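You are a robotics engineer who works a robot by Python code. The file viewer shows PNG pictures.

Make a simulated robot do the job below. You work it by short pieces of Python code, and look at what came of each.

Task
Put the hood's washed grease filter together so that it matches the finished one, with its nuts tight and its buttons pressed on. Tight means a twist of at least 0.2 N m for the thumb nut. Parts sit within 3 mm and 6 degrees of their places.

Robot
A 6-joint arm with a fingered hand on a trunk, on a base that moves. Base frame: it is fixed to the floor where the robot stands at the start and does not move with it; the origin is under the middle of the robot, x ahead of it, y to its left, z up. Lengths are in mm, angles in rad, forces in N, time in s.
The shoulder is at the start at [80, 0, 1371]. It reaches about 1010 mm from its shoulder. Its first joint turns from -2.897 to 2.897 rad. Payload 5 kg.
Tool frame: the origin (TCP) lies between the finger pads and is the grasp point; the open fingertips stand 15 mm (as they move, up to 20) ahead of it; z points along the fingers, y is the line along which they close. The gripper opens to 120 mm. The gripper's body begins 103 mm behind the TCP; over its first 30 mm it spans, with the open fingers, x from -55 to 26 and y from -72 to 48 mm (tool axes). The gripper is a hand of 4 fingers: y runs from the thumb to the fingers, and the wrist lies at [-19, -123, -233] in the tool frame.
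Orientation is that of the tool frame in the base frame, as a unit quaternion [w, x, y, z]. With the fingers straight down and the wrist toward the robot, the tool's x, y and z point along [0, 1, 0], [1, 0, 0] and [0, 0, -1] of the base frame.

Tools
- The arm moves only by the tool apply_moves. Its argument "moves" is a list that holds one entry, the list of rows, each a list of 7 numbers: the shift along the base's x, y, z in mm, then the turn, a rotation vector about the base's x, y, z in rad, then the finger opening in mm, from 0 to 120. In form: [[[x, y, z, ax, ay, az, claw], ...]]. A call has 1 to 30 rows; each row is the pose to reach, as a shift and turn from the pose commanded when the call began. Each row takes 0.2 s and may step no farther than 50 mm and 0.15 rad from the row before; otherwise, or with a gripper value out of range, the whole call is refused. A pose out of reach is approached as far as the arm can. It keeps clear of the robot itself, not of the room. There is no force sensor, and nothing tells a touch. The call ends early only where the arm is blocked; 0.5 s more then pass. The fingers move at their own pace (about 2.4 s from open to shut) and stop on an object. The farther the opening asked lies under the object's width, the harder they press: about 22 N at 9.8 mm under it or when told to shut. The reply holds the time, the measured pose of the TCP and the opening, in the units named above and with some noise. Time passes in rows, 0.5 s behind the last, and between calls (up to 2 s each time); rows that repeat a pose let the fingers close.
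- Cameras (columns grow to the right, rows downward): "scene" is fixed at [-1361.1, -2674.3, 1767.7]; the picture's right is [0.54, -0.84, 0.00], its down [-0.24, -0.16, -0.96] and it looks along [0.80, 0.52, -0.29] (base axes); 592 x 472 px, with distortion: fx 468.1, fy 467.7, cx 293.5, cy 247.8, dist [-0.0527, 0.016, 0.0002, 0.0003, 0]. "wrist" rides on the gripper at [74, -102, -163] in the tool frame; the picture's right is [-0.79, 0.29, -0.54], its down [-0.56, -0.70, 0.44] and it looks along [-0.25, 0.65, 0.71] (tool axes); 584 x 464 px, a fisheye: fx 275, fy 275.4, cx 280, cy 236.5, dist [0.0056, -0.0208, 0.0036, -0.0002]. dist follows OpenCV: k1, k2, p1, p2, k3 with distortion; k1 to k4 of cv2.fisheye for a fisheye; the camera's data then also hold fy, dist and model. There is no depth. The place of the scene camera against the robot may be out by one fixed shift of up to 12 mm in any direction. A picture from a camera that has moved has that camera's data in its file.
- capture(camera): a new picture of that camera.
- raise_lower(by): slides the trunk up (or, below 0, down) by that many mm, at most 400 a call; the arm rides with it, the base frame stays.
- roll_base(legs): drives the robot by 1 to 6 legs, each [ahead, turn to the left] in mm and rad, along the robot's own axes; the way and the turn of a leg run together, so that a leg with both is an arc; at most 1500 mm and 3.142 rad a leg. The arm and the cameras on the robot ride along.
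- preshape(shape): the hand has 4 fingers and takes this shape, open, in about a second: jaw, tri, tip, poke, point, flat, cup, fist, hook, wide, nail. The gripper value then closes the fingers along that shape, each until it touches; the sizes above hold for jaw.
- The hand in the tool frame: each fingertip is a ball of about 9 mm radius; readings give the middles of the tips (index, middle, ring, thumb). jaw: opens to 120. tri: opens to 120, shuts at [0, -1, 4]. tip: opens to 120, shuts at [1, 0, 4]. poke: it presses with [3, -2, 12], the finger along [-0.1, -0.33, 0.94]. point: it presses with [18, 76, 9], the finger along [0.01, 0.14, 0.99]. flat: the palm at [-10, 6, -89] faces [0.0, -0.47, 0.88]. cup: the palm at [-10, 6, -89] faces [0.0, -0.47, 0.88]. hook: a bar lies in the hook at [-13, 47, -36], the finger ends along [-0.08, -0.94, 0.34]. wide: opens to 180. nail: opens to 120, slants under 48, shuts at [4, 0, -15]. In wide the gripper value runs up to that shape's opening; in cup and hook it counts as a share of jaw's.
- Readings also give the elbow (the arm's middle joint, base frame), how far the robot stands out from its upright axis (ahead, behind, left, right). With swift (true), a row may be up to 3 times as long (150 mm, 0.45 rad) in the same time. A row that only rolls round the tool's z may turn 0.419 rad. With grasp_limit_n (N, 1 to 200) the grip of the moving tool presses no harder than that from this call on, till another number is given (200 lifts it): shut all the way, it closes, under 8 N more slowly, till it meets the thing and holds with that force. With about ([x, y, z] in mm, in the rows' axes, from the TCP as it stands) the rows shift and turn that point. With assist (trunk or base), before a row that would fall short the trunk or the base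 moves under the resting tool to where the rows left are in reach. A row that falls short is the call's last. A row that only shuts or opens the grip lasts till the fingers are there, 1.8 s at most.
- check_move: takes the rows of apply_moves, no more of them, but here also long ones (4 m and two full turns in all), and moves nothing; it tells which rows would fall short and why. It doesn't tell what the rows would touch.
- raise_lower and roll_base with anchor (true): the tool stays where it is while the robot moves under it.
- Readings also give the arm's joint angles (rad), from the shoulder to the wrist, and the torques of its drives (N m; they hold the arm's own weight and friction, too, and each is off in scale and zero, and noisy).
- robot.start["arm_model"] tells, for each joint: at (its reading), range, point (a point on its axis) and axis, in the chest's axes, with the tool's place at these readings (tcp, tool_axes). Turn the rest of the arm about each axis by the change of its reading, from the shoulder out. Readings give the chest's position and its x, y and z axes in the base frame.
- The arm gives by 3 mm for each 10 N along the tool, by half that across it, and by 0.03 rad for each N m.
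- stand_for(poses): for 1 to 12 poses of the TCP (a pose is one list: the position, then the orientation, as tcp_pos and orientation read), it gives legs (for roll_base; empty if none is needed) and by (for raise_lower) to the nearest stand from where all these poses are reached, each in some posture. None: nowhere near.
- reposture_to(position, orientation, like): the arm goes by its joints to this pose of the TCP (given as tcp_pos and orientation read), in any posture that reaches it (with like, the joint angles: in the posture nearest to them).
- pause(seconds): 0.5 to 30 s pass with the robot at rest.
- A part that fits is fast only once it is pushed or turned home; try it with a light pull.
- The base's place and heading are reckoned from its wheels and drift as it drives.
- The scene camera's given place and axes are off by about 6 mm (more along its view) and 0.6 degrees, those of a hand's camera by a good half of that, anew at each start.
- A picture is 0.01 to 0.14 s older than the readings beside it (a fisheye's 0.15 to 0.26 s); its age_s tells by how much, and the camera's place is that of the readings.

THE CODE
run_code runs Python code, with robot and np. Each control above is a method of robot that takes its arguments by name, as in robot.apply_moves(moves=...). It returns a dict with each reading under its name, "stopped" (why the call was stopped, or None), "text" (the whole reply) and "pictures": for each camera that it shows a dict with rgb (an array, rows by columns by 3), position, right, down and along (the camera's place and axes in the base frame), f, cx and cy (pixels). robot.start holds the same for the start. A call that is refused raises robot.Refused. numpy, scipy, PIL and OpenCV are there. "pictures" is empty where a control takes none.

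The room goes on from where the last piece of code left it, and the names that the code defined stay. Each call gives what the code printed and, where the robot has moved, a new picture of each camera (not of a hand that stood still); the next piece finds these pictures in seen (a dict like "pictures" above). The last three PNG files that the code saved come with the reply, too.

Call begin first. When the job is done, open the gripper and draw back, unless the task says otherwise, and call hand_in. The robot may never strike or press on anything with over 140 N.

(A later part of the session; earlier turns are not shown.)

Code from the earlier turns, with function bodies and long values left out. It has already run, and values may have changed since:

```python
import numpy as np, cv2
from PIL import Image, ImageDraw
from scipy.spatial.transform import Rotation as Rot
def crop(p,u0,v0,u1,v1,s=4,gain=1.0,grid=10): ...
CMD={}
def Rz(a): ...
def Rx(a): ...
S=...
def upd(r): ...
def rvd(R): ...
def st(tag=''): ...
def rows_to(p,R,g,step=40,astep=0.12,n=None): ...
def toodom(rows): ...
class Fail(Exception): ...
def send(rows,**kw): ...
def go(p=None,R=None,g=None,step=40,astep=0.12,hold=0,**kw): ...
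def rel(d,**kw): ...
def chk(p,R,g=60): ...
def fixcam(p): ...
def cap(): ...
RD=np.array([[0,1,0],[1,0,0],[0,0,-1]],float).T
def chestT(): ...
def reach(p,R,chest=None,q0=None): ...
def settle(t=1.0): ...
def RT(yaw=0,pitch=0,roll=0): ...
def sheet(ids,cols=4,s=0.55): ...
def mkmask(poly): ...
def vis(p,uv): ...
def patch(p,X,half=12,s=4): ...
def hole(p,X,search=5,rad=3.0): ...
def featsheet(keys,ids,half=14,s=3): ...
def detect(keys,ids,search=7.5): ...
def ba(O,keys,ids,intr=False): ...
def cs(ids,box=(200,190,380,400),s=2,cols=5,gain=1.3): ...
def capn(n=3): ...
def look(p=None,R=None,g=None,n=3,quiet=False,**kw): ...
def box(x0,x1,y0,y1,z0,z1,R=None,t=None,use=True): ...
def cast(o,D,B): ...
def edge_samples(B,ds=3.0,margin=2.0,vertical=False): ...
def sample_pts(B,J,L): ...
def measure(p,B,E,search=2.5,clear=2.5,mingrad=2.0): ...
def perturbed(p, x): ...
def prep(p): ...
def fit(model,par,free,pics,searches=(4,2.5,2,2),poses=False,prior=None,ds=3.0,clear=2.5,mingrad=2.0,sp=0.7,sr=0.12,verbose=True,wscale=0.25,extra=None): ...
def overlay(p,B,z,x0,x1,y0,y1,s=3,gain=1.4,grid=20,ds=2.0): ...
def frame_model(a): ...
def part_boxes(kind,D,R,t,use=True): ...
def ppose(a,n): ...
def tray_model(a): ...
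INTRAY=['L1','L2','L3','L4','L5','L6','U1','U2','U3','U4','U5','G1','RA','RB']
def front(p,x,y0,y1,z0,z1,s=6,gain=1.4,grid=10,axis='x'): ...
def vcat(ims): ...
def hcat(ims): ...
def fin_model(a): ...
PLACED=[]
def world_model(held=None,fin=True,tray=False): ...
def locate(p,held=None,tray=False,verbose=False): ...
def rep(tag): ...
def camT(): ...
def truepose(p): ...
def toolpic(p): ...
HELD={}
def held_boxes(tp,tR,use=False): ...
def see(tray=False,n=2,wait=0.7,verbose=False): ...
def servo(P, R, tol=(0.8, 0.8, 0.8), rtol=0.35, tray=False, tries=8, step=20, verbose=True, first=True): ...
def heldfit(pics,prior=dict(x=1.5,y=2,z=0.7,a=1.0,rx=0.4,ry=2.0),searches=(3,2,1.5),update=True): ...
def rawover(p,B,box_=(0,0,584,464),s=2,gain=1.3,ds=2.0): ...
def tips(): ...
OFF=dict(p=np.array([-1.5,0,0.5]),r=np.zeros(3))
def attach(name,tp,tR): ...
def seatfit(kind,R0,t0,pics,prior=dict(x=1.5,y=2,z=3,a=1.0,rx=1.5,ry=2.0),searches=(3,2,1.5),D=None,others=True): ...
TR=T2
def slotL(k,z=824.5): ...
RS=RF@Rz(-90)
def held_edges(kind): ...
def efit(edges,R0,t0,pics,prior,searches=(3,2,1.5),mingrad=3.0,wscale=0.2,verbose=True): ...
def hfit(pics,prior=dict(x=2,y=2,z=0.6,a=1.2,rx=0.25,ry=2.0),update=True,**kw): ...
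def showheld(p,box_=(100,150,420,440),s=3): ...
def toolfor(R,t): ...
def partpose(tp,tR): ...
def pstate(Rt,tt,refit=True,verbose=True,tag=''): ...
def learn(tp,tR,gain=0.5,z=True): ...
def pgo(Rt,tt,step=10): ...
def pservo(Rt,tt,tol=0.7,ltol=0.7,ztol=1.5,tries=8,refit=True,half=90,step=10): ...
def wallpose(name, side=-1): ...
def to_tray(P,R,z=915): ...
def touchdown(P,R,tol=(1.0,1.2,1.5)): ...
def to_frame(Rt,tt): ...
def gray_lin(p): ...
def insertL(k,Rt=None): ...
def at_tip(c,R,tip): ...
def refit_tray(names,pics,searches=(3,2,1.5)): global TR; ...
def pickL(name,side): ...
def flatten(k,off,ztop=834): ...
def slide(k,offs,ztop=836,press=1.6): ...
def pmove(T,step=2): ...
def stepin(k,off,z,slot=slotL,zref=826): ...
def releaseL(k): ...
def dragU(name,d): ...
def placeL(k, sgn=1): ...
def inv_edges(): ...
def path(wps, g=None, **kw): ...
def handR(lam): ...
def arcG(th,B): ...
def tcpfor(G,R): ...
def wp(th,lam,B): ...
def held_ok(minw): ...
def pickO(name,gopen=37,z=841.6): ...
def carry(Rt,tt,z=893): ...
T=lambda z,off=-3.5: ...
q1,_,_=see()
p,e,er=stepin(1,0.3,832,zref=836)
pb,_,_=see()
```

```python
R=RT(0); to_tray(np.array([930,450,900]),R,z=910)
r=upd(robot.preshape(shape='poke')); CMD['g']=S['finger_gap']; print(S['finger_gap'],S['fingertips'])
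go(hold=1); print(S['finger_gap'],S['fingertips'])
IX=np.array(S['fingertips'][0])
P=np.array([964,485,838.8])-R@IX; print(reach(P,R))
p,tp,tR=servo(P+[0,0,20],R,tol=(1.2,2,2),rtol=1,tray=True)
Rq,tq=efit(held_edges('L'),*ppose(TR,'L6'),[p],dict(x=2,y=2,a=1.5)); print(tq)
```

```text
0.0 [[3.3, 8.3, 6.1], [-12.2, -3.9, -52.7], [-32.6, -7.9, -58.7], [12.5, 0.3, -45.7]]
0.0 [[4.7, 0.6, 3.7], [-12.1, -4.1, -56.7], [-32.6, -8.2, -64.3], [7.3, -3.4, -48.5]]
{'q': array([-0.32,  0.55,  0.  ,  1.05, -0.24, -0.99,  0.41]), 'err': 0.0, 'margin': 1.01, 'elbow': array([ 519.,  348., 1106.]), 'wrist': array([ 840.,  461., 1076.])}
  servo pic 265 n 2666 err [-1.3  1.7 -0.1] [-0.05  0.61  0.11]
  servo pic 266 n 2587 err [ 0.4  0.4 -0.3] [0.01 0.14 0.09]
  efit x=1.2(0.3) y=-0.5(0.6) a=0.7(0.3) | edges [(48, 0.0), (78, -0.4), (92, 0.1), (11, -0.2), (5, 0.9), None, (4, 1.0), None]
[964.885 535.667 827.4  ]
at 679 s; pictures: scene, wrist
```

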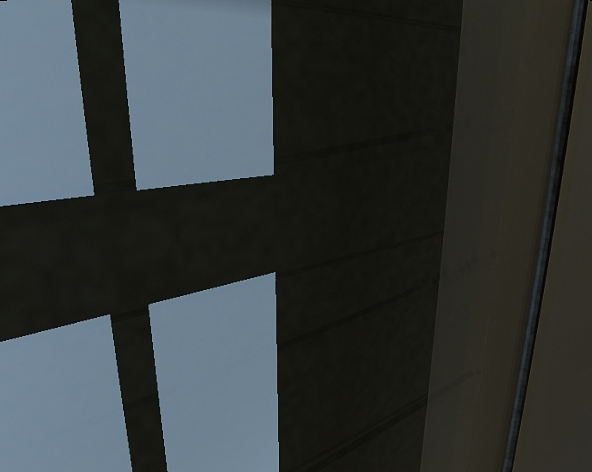

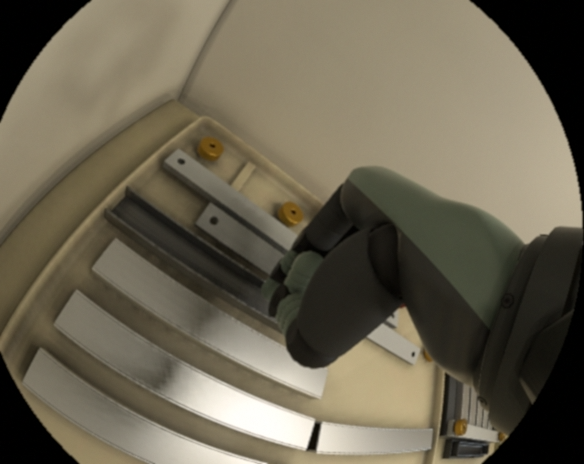

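```python
print(st())
print(P,R, CMD, OFF)
print(TR); print(INTRAY); print(PLACED)
import inspect
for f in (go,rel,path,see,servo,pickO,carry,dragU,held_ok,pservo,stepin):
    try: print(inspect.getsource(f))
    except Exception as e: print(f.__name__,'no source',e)
```

```text
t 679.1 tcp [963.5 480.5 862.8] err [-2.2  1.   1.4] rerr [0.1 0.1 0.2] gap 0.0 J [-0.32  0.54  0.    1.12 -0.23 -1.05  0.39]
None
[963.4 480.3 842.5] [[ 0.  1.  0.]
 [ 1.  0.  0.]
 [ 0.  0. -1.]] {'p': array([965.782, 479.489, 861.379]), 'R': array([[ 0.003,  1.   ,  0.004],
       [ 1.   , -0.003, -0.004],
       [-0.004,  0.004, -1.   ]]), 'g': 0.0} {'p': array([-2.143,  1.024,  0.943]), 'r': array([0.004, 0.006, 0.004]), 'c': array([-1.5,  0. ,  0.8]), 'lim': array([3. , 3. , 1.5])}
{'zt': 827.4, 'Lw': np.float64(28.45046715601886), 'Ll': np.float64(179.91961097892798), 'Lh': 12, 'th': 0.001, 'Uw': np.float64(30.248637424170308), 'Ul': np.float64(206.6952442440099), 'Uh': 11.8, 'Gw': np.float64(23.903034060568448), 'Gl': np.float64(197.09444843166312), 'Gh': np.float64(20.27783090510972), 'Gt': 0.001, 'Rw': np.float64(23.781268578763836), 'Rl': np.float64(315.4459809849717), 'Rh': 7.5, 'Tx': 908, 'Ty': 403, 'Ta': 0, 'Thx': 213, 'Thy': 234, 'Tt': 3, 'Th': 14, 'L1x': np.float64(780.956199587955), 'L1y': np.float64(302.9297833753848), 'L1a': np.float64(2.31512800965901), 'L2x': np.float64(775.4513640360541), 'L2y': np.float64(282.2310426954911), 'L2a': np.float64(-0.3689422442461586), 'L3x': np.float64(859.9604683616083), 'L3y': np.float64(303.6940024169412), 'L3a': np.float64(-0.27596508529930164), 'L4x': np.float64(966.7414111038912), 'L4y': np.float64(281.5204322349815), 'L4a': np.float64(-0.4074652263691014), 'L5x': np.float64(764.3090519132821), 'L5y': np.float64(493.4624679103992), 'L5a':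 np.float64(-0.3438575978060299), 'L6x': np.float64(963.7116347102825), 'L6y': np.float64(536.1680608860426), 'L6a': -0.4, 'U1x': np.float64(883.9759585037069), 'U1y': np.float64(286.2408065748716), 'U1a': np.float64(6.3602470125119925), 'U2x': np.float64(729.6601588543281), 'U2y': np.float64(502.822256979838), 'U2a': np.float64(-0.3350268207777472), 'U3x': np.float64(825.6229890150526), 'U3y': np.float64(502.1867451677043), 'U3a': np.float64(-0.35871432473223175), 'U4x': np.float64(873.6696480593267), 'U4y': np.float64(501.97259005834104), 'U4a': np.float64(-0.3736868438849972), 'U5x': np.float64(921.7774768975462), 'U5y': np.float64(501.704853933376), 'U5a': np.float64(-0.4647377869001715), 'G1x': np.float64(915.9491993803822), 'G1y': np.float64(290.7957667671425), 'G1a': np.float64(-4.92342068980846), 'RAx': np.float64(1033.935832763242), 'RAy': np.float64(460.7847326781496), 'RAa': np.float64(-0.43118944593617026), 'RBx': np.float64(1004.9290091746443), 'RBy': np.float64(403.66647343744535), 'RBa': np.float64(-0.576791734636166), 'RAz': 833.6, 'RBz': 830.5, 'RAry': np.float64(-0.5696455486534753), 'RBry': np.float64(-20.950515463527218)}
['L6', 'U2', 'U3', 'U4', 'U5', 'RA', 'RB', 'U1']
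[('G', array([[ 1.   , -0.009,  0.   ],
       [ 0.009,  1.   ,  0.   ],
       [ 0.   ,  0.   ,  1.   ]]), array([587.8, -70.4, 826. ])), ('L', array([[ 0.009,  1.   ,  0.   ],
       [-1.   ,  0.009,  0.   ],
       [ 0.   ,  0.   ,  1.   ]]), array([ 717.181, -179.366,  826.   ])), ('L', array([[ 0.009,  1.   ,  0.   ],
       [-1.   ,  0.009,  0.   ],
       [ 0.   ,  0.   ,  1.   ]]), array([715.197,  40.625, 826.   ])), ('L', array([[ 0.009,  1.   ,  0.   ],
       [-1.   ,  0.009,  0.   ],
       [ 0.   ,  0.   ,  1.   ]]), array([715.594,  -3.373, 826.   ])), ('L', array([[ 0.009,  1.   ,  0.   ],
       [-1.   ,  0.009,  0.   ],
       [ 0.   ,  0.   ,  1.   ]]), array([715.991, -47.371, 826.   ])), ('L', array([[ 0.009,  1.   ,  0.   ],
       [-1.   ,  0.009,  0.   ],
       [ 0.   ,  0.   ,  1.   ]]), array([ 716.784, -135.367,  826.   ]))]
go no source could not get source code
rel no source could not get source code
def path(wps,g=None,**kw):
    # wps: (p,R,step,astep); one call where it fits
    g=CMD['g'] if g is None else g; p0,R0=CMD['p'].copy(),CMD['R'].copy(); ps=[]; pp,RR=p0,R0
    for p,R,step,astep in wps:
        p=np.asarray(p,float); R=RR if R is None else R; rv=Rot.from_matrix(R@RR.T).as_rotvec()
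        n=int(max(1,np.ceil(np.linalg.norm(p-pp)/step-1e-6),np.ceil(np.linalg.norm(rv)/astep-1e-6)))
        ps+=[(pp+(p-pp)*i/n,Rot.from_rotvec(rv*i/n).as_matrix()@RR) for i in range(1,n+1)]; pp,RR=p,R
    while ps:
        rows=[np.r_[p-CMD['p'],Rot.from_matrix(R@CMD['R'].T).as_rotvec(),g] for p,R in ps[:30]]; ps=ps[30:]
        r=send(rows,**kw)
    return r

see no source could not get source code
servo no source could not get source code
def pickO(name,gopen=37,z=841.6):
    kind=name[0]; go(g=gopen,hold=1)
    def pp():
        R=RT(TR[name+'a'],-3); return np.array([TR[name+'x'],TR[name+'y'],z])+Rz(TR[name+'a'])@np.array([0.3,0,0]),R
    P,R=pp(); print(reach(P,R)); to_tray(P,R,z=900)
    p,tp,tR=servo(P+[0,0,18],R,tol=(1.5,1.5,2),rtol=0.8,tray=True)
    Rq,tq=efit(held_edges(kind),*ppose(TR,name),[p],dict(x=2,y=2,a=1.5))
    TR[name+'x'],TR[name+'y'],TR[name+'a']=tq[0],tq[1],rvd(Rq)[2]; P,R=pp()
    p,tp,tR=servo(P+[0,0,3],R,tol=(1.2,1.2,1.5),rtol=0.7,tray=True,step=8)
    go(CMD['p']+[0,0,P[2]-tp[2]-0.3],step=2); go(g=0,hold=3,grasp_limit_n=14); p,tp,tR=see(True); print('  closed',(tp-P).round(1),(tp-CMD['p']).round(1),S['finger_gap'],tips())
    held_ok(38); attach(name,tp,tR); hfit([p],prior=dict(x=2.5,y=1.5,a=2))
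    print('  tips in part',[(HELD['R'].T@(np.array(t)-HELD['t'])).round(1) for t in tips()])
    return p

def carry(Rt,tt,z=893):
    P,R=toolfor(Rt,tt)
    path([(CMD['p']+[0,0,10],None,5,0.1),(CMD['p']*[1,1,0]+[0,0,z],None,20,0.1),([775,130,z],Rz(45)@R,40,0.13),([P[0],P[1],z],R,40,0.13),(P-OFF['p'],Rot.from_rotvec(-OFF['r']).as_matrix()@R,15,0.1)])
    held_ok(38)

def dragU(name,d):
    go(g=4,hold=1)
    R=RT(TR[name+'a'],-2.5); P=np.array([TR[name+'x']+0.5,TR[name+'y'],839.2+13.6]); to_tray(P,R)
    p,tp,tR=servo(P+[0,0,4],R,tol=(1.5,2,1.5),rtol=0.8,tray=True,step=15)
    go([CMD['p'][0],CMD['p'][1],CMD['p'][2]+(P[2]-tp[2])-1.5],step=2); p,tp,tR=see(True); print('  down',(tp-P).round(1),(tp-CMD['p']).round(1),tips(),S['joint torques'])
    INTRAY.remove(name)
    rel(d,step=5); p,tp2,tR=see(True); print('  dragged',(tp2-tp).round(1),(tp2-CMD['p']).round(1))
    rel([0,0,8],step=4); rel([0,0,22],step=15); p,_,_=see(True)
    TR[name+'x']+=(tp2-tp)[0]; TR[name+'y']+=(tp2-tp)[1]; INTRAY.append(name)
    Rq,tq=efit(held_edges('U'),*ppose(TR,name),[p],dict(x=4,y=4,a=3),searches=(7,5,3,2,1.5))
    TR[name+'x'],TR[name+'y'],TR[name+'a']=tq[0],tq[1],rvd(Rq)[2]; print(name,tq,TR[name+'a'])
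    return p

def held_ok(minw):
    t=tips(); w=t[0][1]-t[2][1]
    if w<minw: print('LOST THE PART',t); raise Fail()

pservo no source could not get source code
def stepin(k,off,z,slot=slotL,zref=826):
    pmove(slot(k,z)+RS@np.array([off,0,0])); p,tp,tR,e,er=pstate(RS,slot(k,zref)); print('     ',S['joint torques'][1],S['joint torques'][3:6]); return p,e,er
at 679 s; pictures: none, as the robot has not moved
```

```python
p,tp,tR=see(True); print(tp,tp-CMD['p'],rvd(tR@R.T),S['fingertips'])
Image.fromarray(p['rgb']).resize((1168,928),Image.BICUBIC).save('a.png')
overlay(p,tray_model(TR),838,820,1130,160,650,s=2.4).save('b.png')
```

```text
[963.808 480.742 862.205] [-1.974  1.253  0.826] [0.004 0.136 0.094] [[4.7, 0.6, 3.7], [-12.1, -4.1, -56.7], [-32.6, -8.2, -64.3], [7.3, -3.4, -48.5]]
at 680 s; pictures: scene, wrist, a.png, b.png
```

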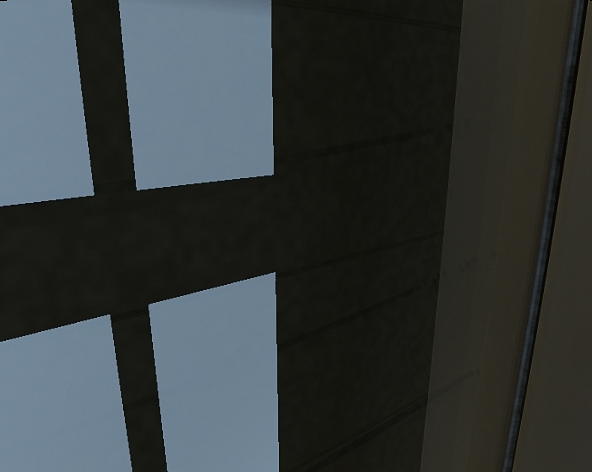

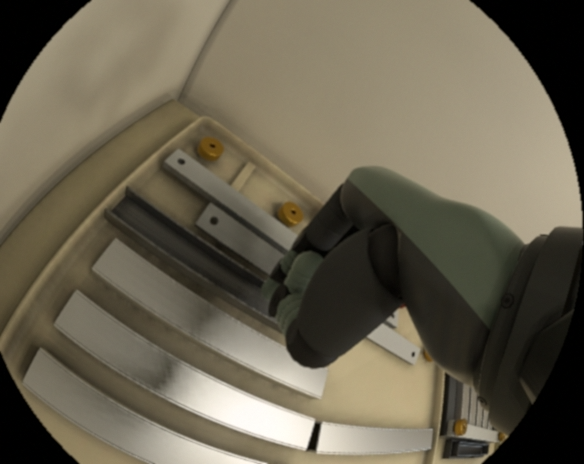

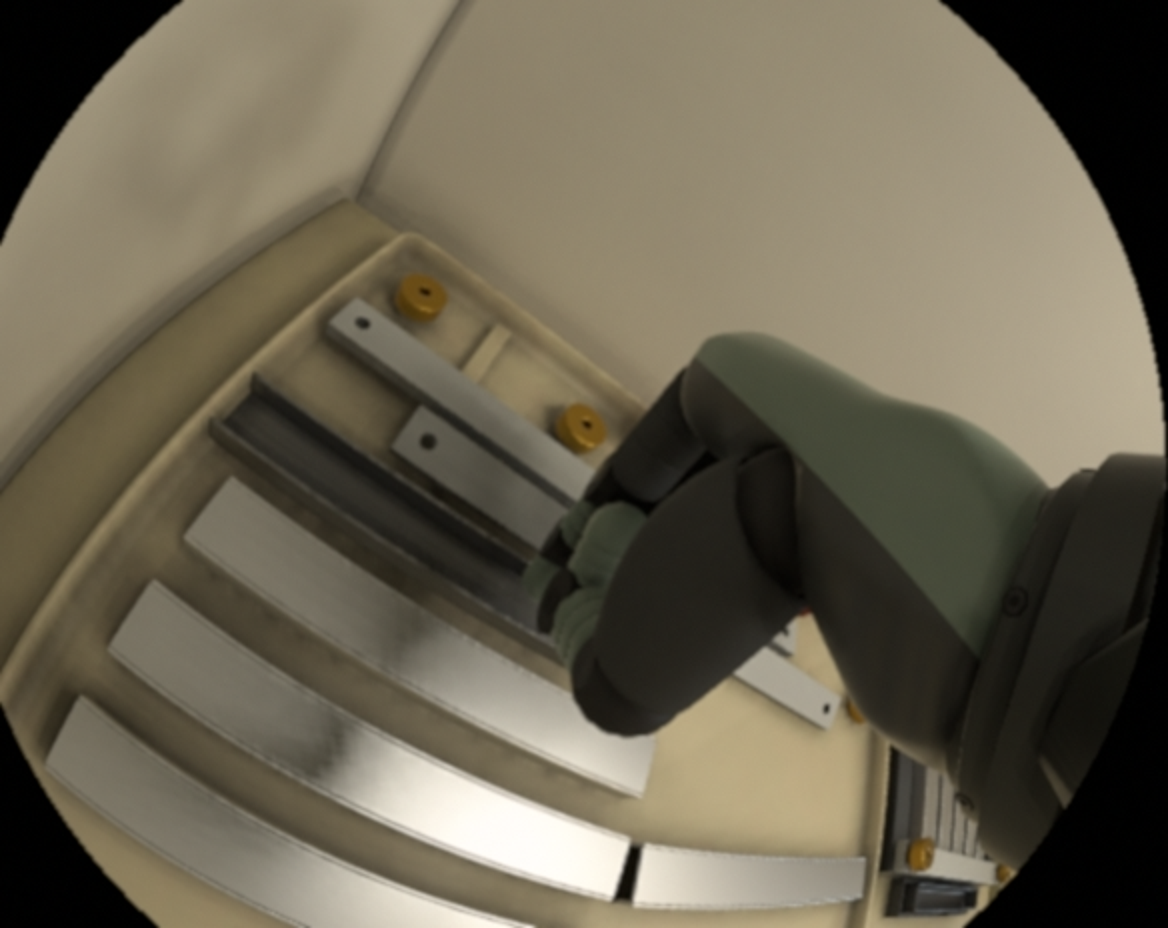

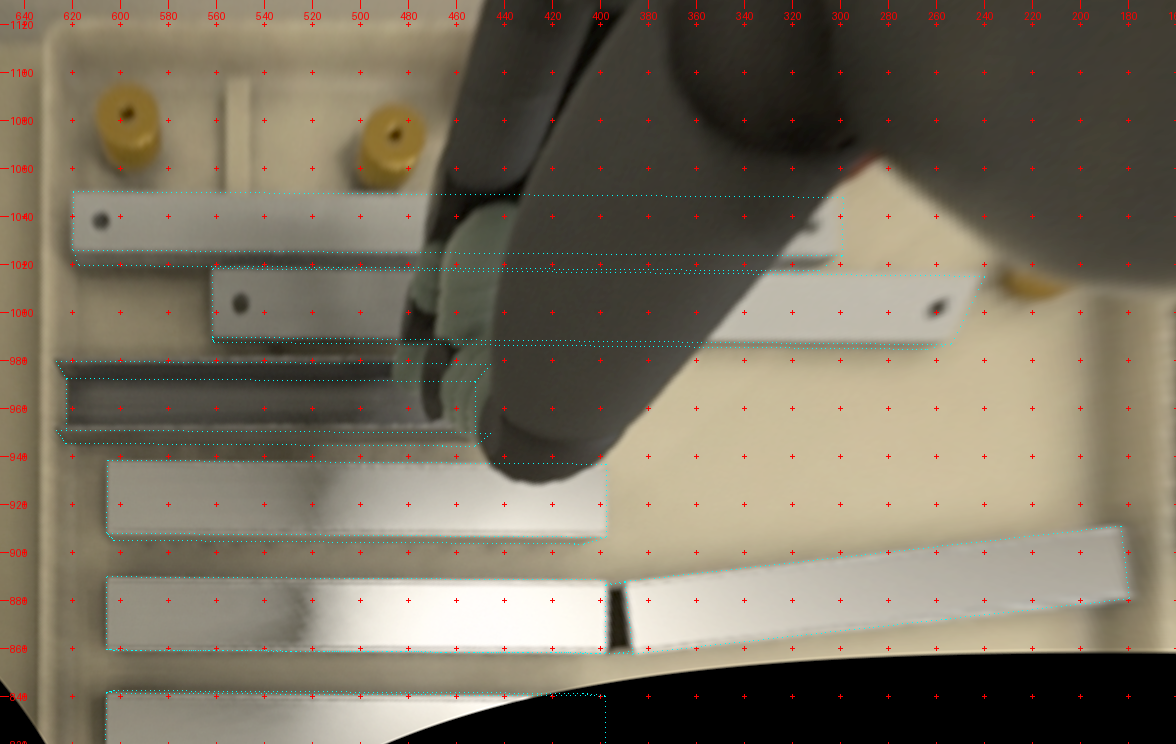

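```python
go(P-OFF['p']+[0.5,0,6],step=5); p,tp,tR=see(True); print((tp-P).round(1),(tp-CMD['p']).round(1),S['joint torques'],S['fingertips'][0])
go(CMD['p']+[0,0,P[2]-tp[2]-1.0],step=2); p,tp,tR=see(True); print((tp-P).round(1),(tp-CMD['p']).round(1),S['joint torques'],S['fingertips'][0])
Image.fromarray(p['rgb']).resize((1168,928),Image.BICUBIC).save('a.png')
```

```text
[1.  0.  6.3] [-1.6  1.   1.2] [0.65, 23.41, 0.86, 8.25, -0.34, 0.79, 0.4] [4.7, 0.6, 3.7]
[ 0.7 -0.2 -0.6] [-1.9  0.8  1.6] [1.39, 21.67, 0.75, 7.46, -0.41, 0.49, 0.38] [4.7, 0.6, 3.7]
at 683 s; pictures: scene, wrist, a.png
```

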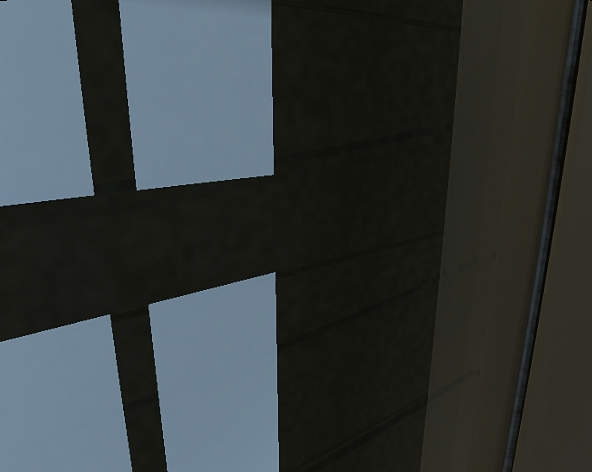

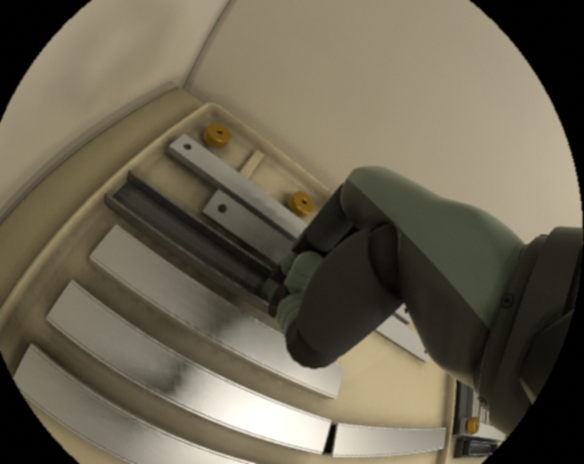

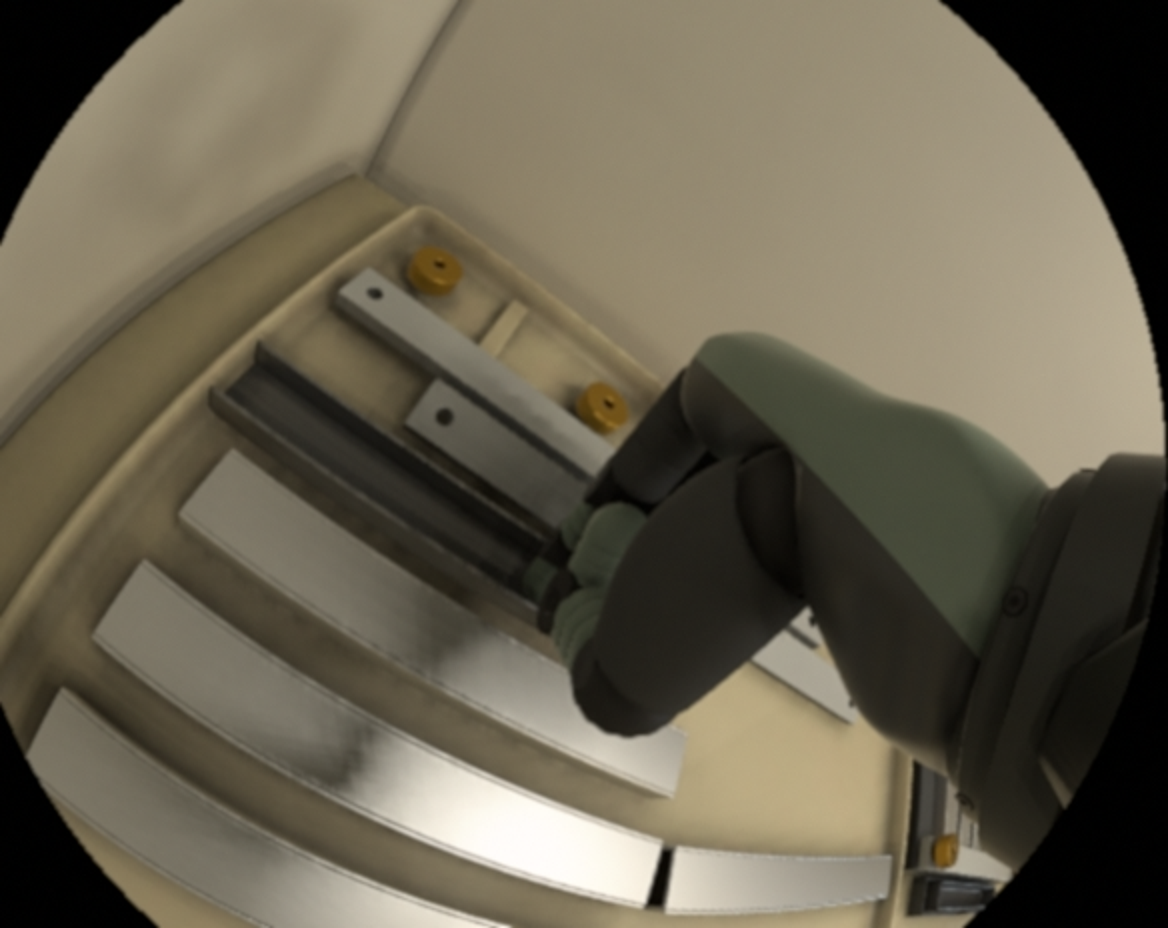

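```python
rel([0,0,-1.5],step=2); p,tp,tR=see(True); print((tp-P).round(1),(tp-CMD['p']).round(1),S['joint torques'],S['fingertips'][0])
INTRAY.remove('L6')
rel([-7,-60,0],step=8); p,tp,tR=see(True); print((tp-P).round(1),(tp-CMD['p']).round(1),S['joint torques'],S['fingertips'][0])
overlay(p,tray_model(TR),838,820,1130,160,650,s=2.4).save('b.png')
```

```text
[ 1.  -0.2 -0.8] [-1.7  0.8  3. ] [0.41, 21.21, 0.26, 6.97, -0.19, 0.27, 0.42] [4.7, 0.6, 3.7]
[ -6.3 -59.3  -3. ] [-2.   1.7  0.7] [-0.12, 21.55, 0.55, 7.58, -0.2, 0.87, 0.59] [4.3, -1.3, 2.7]
at 687 s; pictures: scene, wrist, b.png
```

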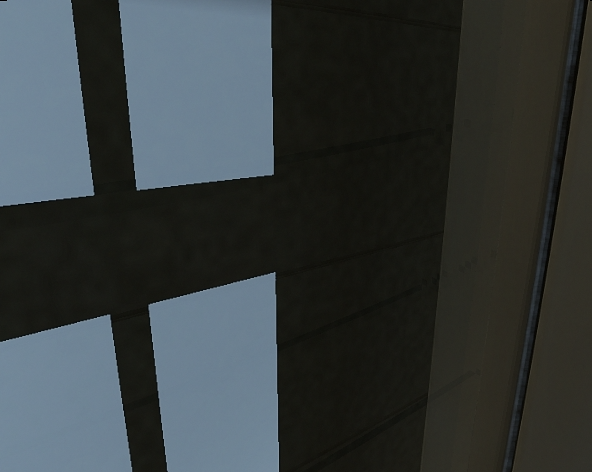

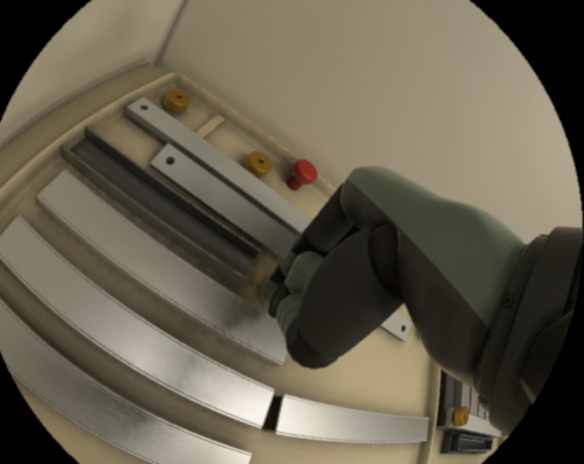

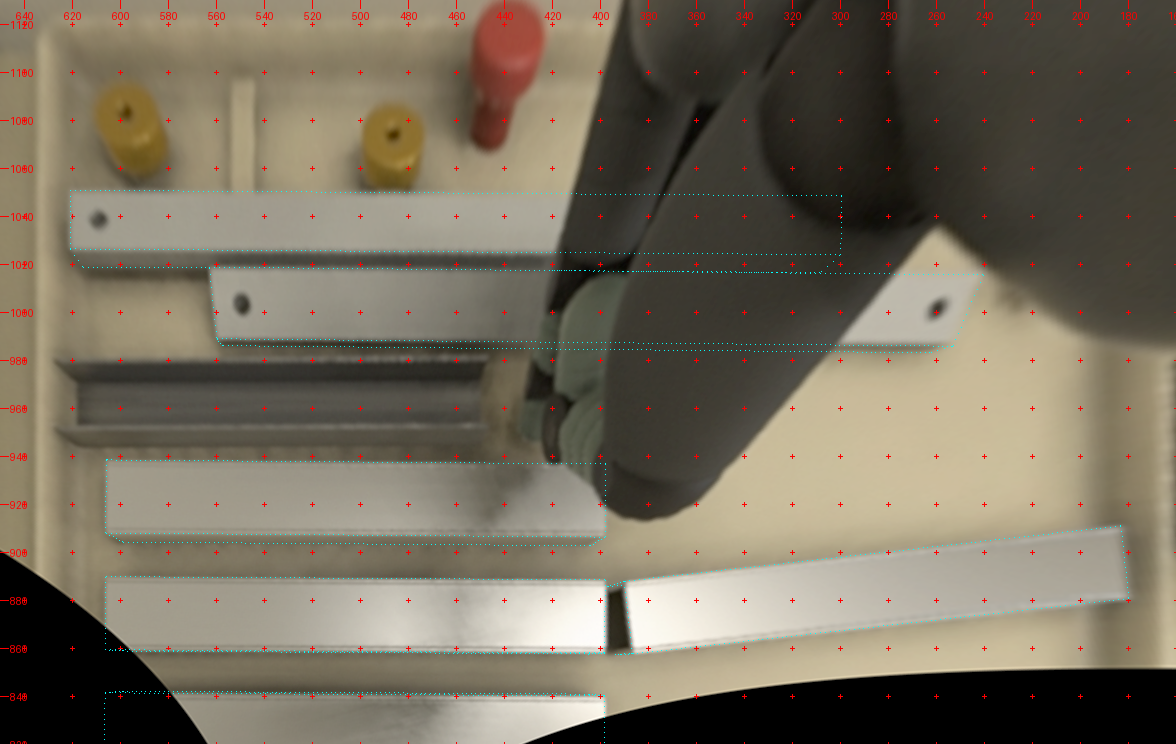

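```python
rel([0,0,20],step=7); INTRAY.append('L6')
P1=P+[1,15,0]
p,tp,tR=servo(P1+[0,0,16],R,tol=(1.5,2,2),rtol=0.8,tray=True); print(S['fingertips'][0],S['joint torques'])
go(CMD['p']+[0,0,P1[2]-tp[2]+1],step=4)
go(CMD['p']+[0,0,-5.5],step=2); p,tp,tR=see(True); print((tp-P1).round(1),(tp-CMD['p']).round(1),S['joint torques'],S['fingertips'][0])
INTRAY.remove('L6')
rel([0,-20,0],step=4); p,tp,tR=see(True); print((tp-P1).round(1),(tp-CMD['p']).round(1),S['joint torques'],S['fingertips'][0])
overlay(p,tray_model(TR),838,820,1130,160,650,s=2.4).save('b.png')
```

```text
servo pic 272 n 2374 err [ 0.7 -1.1 -0.6] [0.02 0.12 0.1 ]
[4.0, 1.0, 4.3] [0.15, 23.22, 0.4, 8.19, -0.31, 0.7, 0.44]
[ 0.7  0.1 -1.2] [-1.4  1.1  3.6] [-0.22, 21.43, 0.95, 7.74, -0.19, 0.58, 0.43] [4.1, -1.3, 2.9]
[  0.6 -19.4  -0.8] [-1.5  1.6  4.1] [0.88, 19.5, 0.55, 5.68, -0.49, 0.14, 0.32] [4.0, 1.4, 3.9]
at 695 s; pictures: scene, wrist, b.png
```

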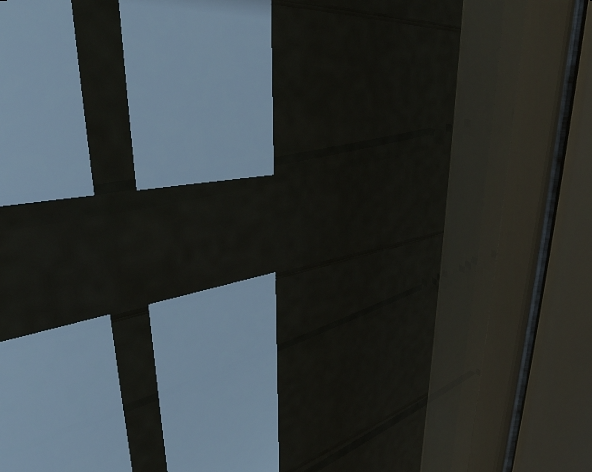

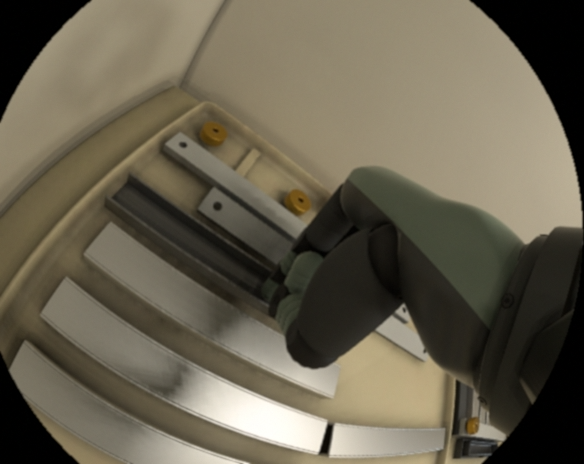

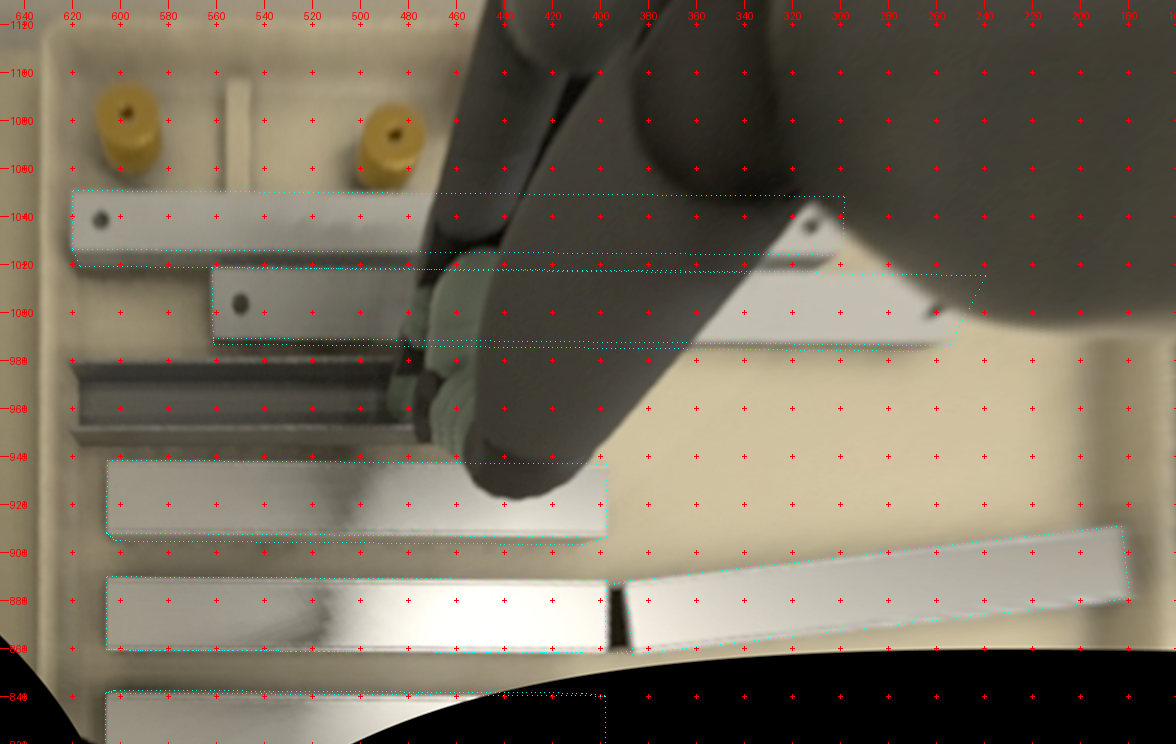

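```python
rel([0,0,10],step=5); rel([0,0,50],step=25)
TR['L6y']=531; TR['L6x']=964.8; TR['L6a']=0.2; INTRAY.append('L6')
r=upd(robot.preshape(shape='tri')); CMD['g']=S['finger_gap']; print(S['finger_gap'],S['fingertips'])
go(g=4,hold=1)
p,tp,tR=see(True); Rq,tq=efit(held_edges('L'),*ppose(TR,'L6'),[p],dict(x=3,y=4,a=2),searches=(5,3,2,1.5)); print(tq,rvd(Rq))
p=dragU('U5',[4,-60,0])
overlay(p,tray_model(TR),838,820,1130,160,650,s=2.4).save('b.png')
```

```text
109.9 [[9.5, 61.7, 6.9], [-9.9, 62.0, 4.9], [-32.6, -8.2, -64.3], [0.6, -67.4, 3.6]]
  efit x=0.2(0.2) y=0.4(0.7) a=0.2(0.2) | edges [(60, -0.0), (80, -0.2), (101, 0.2), (11, 0.1), (5, -0.4), None, (4, -0.0), None]
[965.037 531.356 827.4  ] [0.    0.    0.373]
  servo pic 276 n 2400 err [0.6 1.4 0.8] [-0.22 -0.08 -0.43]
  down [-0.1  1.5  3. ] [-1.9  1.8  5.9] [[11.4, 11.1, 5.4], [-11.4, 10.4, 4.9], [0.5, -10.4, 3.2]] [1.17, 16.93, 0.69, 5.49, -0.38, -0.06, 0.29]
  dragged [  4.  -58.7   0.5] [-1.8  3.1  6.4]
  efit x=-4.3(0.2) y=-0.0(4.0) a=0.7(0.2) | edges [(60, -0.3), (72, 0.4), (71, -0.3), None, None, None, None]
U5 [921.506 442.996 827.4  ] 0.25447473458802483
at 716 s; pictures: scene, wrist, b.png
```

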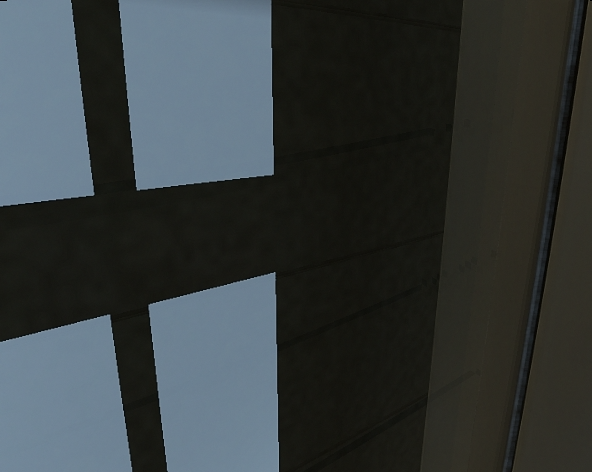

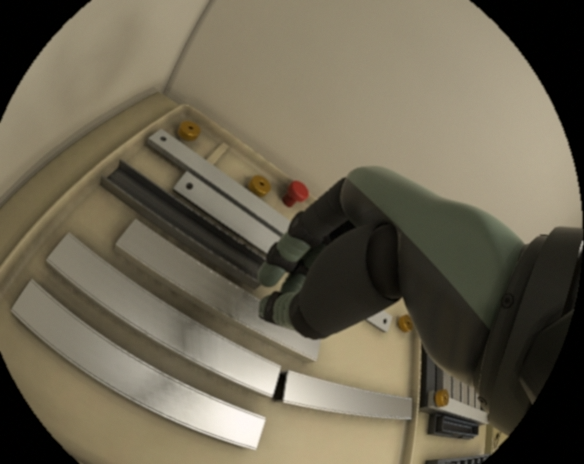

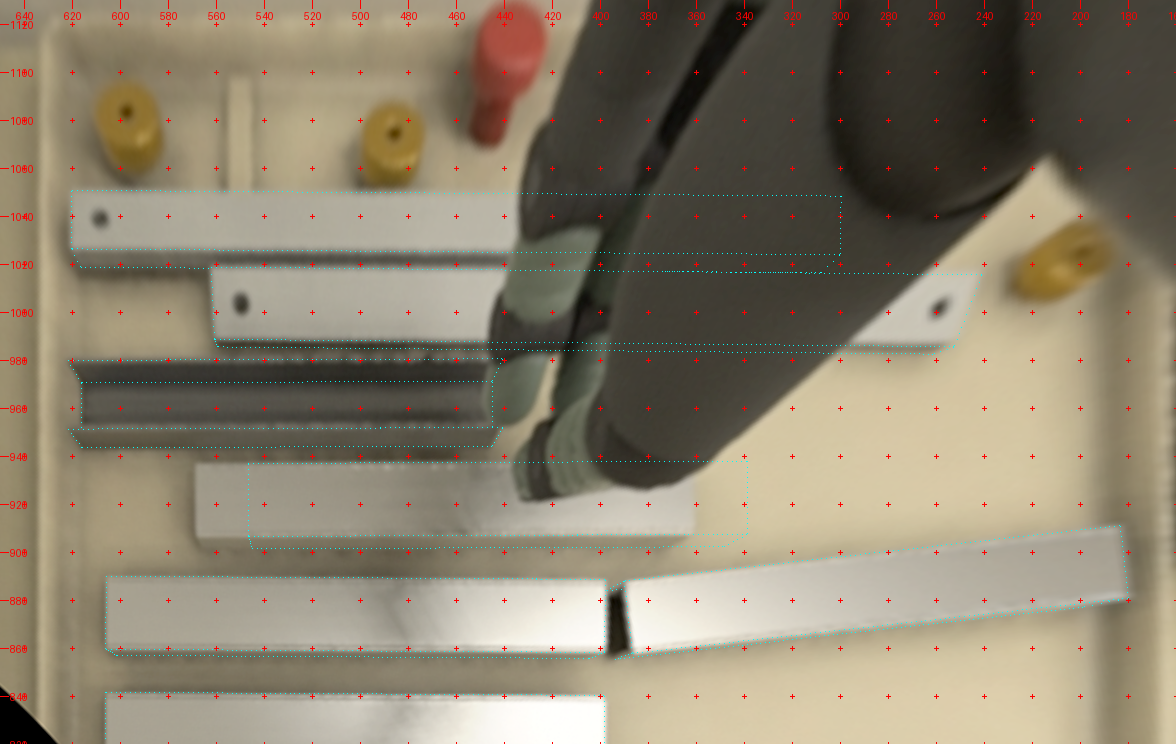

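```python
TR['U5y']=465
Rq,tq=efit(held_edges('U'),*ppose(TR,'U5'),[p],dict(x=2,y=4,a=2),searches=(5,3,2,1.5)); TR['U5x'],TR['U5y'],TR['U5a']=tq[0],tq[1],rvd(Rq)[2]
def setpose(name,p,prior=dict(x=3,y=4,a=2.5),searches=(6,4,2.5,1.5)):
    Rq,tq=efit(held_edges(name[0]),*ppose(TR,name),[p],prior,searches=searches); TR[name+'x'],TR[name+'y'],TR[name+'a']=tq[0],tq[1],rvd(Rq)[2]; print(name,tq.round(1),round(TR[name+'a'],1))
R=RT(0,-2.5); P=np.array([TR['U5x']+0.5,TR['U5y']+15,855.6])
p,tp,tR=servo(P+[0,0,5],R,tol=(1.5,2,1.5),rtol=0.8,tray=True,step=15)
go([CMD['p'][0],CMD['p'][1],CMD['p'][2]+(P[2]-tp[2])-4.5],step=2); p,tp,tR=see(True); print('  down',(tp-P).round(1),(tp-CMD['p']).round(1),tips(),S['joint torques'])
INTRAY.remove('U5')
rel([10,-90,0],step=10); p,tp2,tR=see(True); print('  dragged',(tp2-tp).round(1),(tp2-CMD['p']).round(1),S['joint torques'])
overlay(p,tray_model(TR),839.4,820,1130,160,650,s=2.4).save('b.png')
```

```text
efit x=-0.1(0.2) y=0.1(0.3) a=0.0(0.2) | edges [(63, -0.3), (86, 0.3), (86, -0.3), (17, 0.0), (3, 0.3), (4, -0.8), (4, 0.3)]
  servo pic 280 n 2290 err [-0.7  1.2  0.7] [ 0.1  -0.39  0.09]
  down [-0.5  0.2 -1.6] [-1.8  1.4  4.8] [[12.0, 10.3, 4.2], [-10.8, 11.3, 4.1], [0.3, -12.2, 4.0]] [1.15, 18.33, 0.99, 6.65, -0.43, 0.56, 0.32]
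  dragged [ 10.6 -90.9   0.4] [-1.3  0.5  5.2] [1.39, 15.45, 0.33, 5.49, -0.24, -0.04, 0.37]
at 723 s; pictures: scene, wrist, b.png
```

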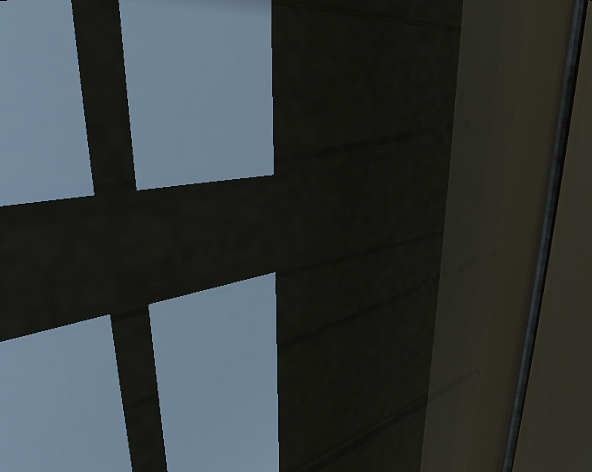

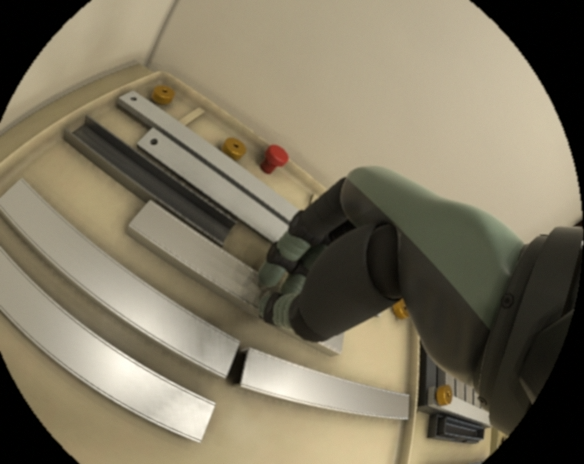

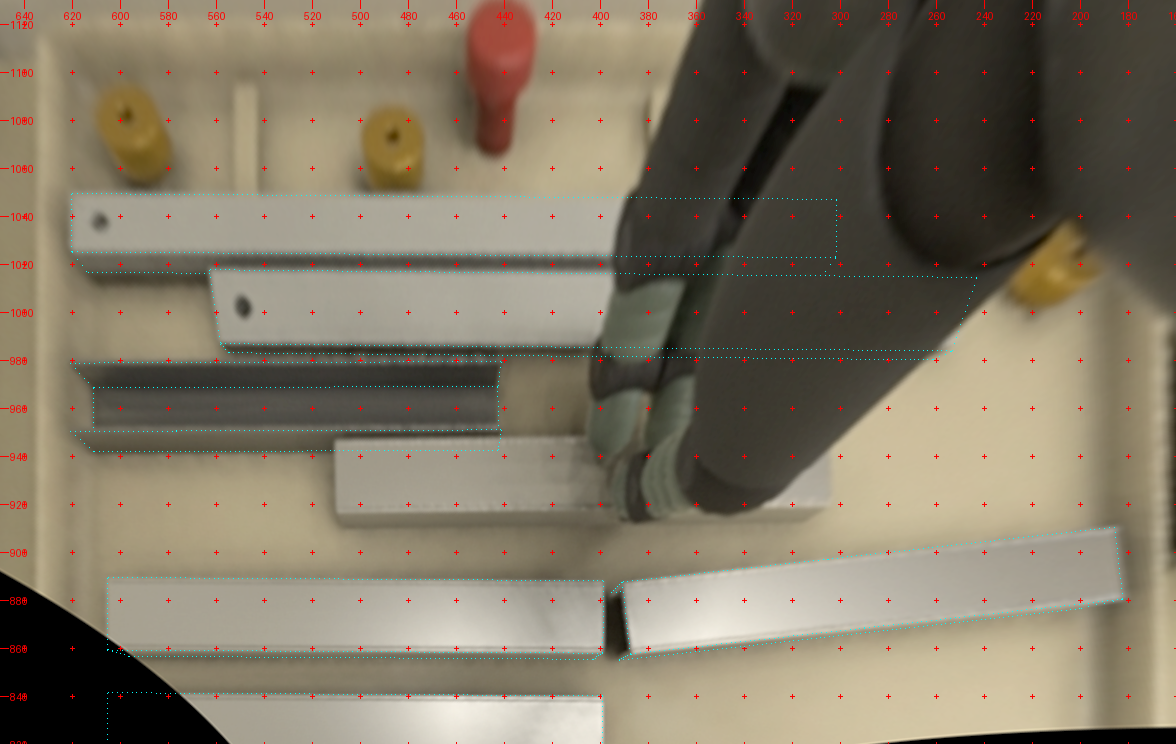

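```python
rel([0,0,8],step=4); rel([0,0,25],step=15)
TR['U5x'],TR['U5y'],TR['U5a']=932,407,0; INTRAY.append('U5'); p,_,_=see(True); setpose('U5',p)
def to_tray(P,R,z=915):
    if np.linalg.norm(CMD['p'][:2]-P[:2])<130 and CMD['p'][2]>875 and CMD['p'][1]>150: go([P[0],P[1],CMD['p'][2]],R); return
    go(CMD['p']*[1,1,0]+[0,0,z],step=25)
    if CMD['p'][1]<100: go([780,130,z],Rz(-45)@R if abs(rvd(CMD['R']@RD.T)[2])>60 else R)
    go([P[0],P[1],z],R)
p=pickO('U5')
showheld(p,(40,120,440,440),2).save('b.png')
```

```text
efit x=0.9(0.2) y=-0.0(0.3) a=0.8(0.2) | edges [(80, 0.6), (79, 0.2), (86, -0.3), (17, -0.0), None, (5, 0.6), (4, 0.1)]
U5 [932.9 407.  827.4] 0.8
{'q': array([-0.21,  0.36,  0.  ,  1.32, -0.16, -1.01,  0.25]), 'err': 0.0, 'margin': 1.0, 'elbow': array([ 465.,  309., 1067.]), 'wrist': array([ 798.,  386., 1068.])}
  servo pic 284 n 2869 err [-1.4 -1.5  0.2] [-0.3   0.24 -0.16]
  servo pic 285 n 2882 err [-0.7 -0.5  0.1] [ 0.11 -0.04 -0.15]
  efit x=-0.1(0.2) y=0.1(0.3) a=-0.1(0.1) | edges [(83, 0.7), (75, 0.2), (76, -0.4), (17, -0.0), (16, 0.0), (5, 0.7), (4, 0.6)]
  servo pic 286 n 2886 err [-0.2 -0.1 -0.5] [ 0.14 -0.04  0.  ]
  closed [ 0.2 -0.6  0.6] [-2.8  0.1  2. ] 28.2 [[11.3, 21.9, 4.2], [-11.9, 21.9, 4.2], [0.2, -23.2, 3.1]]
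  efit x=0.1(0.2) y=0.1(0.3) a=-0.3(0.1) | edges [(70, 0.8), (82, 0.1), (54, -0.3), (17, -0.0), (17, 0.0), (4, -0.0), (5, 0.7)]
  tips in part [array([22.5, 10.8, 11.7]), array([ 22.6, -12.4,  11.7]), array([-22.6,  -0.6,  10.5])]
at 734 s; pictures: scene, wrist, b.png
```

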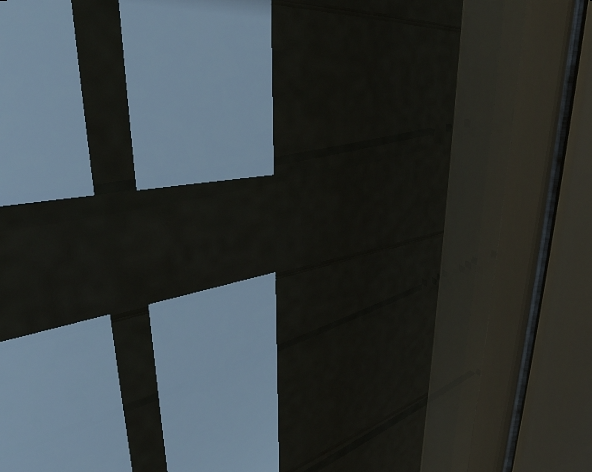

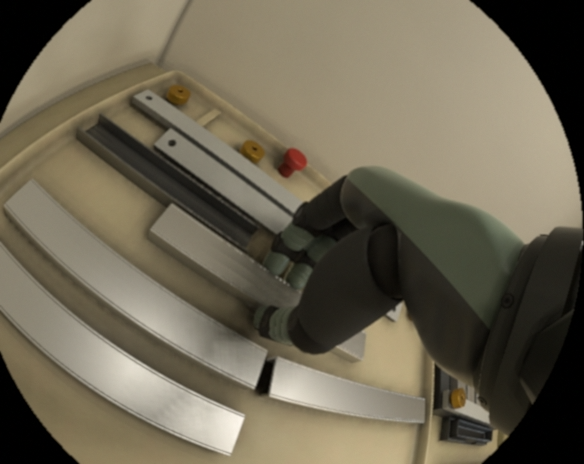

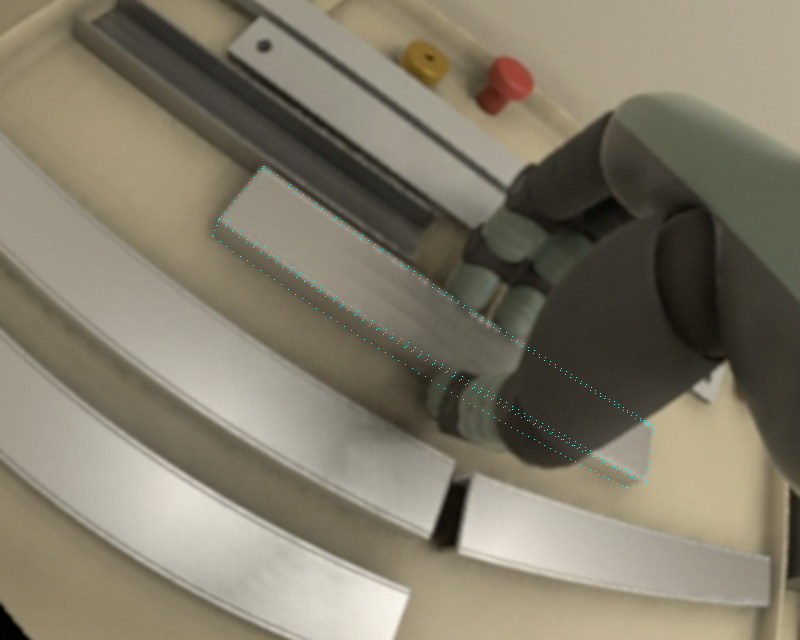

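```python
def putTray(x,y,a,lift=5,gopen=37,up=35,dz=0.0):
    name=HELD['name']; z0=CMD['p'][2]
    P,R=toolfor(Rz(a),np.array([x,y,827.4])); Rc=Rot.from_rotvec(-OFF['r']).as_matrix()@R; Pc=P-OFF['p']
    path([(CMD['p']+[0,0,lift],None,5,0.1),([Pc[0],Pc[1],z0+lift],Rc,20,0.08),([Pc[0],Pc[1],z0+dz],Rc,3,0.1)])
    go(g=gopen,hold=2); HELD.clear(); rel([0,0,12],step=6); rel([0,0,up-12],step=15)
    TR[name+'x'],TR[name+'y'],TR[name+'a']=x,y,a; INTRAY.append(name); p,_,_=see(True); setpose(name,p); return p
p=putTray(946,298,1.0)
def wallpinch(name,dy=0,g=8,z=843.5):
    go(g=g,hold=1); R=RT(TR[name+'a'],-3); P=np.array([TR[name+'x'],TR[name+'y'],z])+Rz(TR[name+'a'])@np.array([-14.25+0.3,dy,0])
    to_tray(P,R,z=890)
    p,tp,tR=servo(P+[0,0,14],R,tol=(1.2,2,2),rtol=0.8,tray=True)
    go(CMD['p']+[0,0,P[2]-tp[2]-0.3],step=4); go(g=0,hold=3,grasp_limit_n=14); p,tp,tR=see(True); print('  closed',(tp-P).round(1),(tp-CMD['p']).round(1),S['finger_gap'],tips())
    attach(name,tp,tR); hfit([p],prior=dict(x=2.5,y=1.5,a=2)); return p
p=wallpinch('L6')
showheld(p,(40,120,440,440),2).save('b.png')
```

```text
efit x=1.0(0.2) y=-0.1(0.3) a=-0.0(0.1) | edges [(82, 0.5), (84, 0.1), (73, -0.3), (17, -0.0), (14, 0.6), (5, 0.2), (3, 0.9)]
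U5 [947.  297.9 827.4] 1.0
  servo pic 289 n 2302 err [2.8 1.2 0.1] [-0.2   0.17  0.33]
  servo pic 290 n 2450 err [ 0.   0.1 -0.1] [ 0.06 -0.12 -0.04]
  closed [-0.6  0.5 -0.3] [-2.1  1.8  1.4] 0.0 [[10.9, 6.4, 4.8], [-11.8, 7.0, 4.4], [0.3, -9.1, 3.2]]
  efit x=-1.9(0.6) y=0.3(0.8) a=2.1(0.5) | edges [(42, 0.2), (33, -0.5), (42, 0.1), (10, 0.1), (3, 1.0), (3, 0.2), (4, -0.3), None]
at 750 s; pictures: scene, wrist, b.png
```

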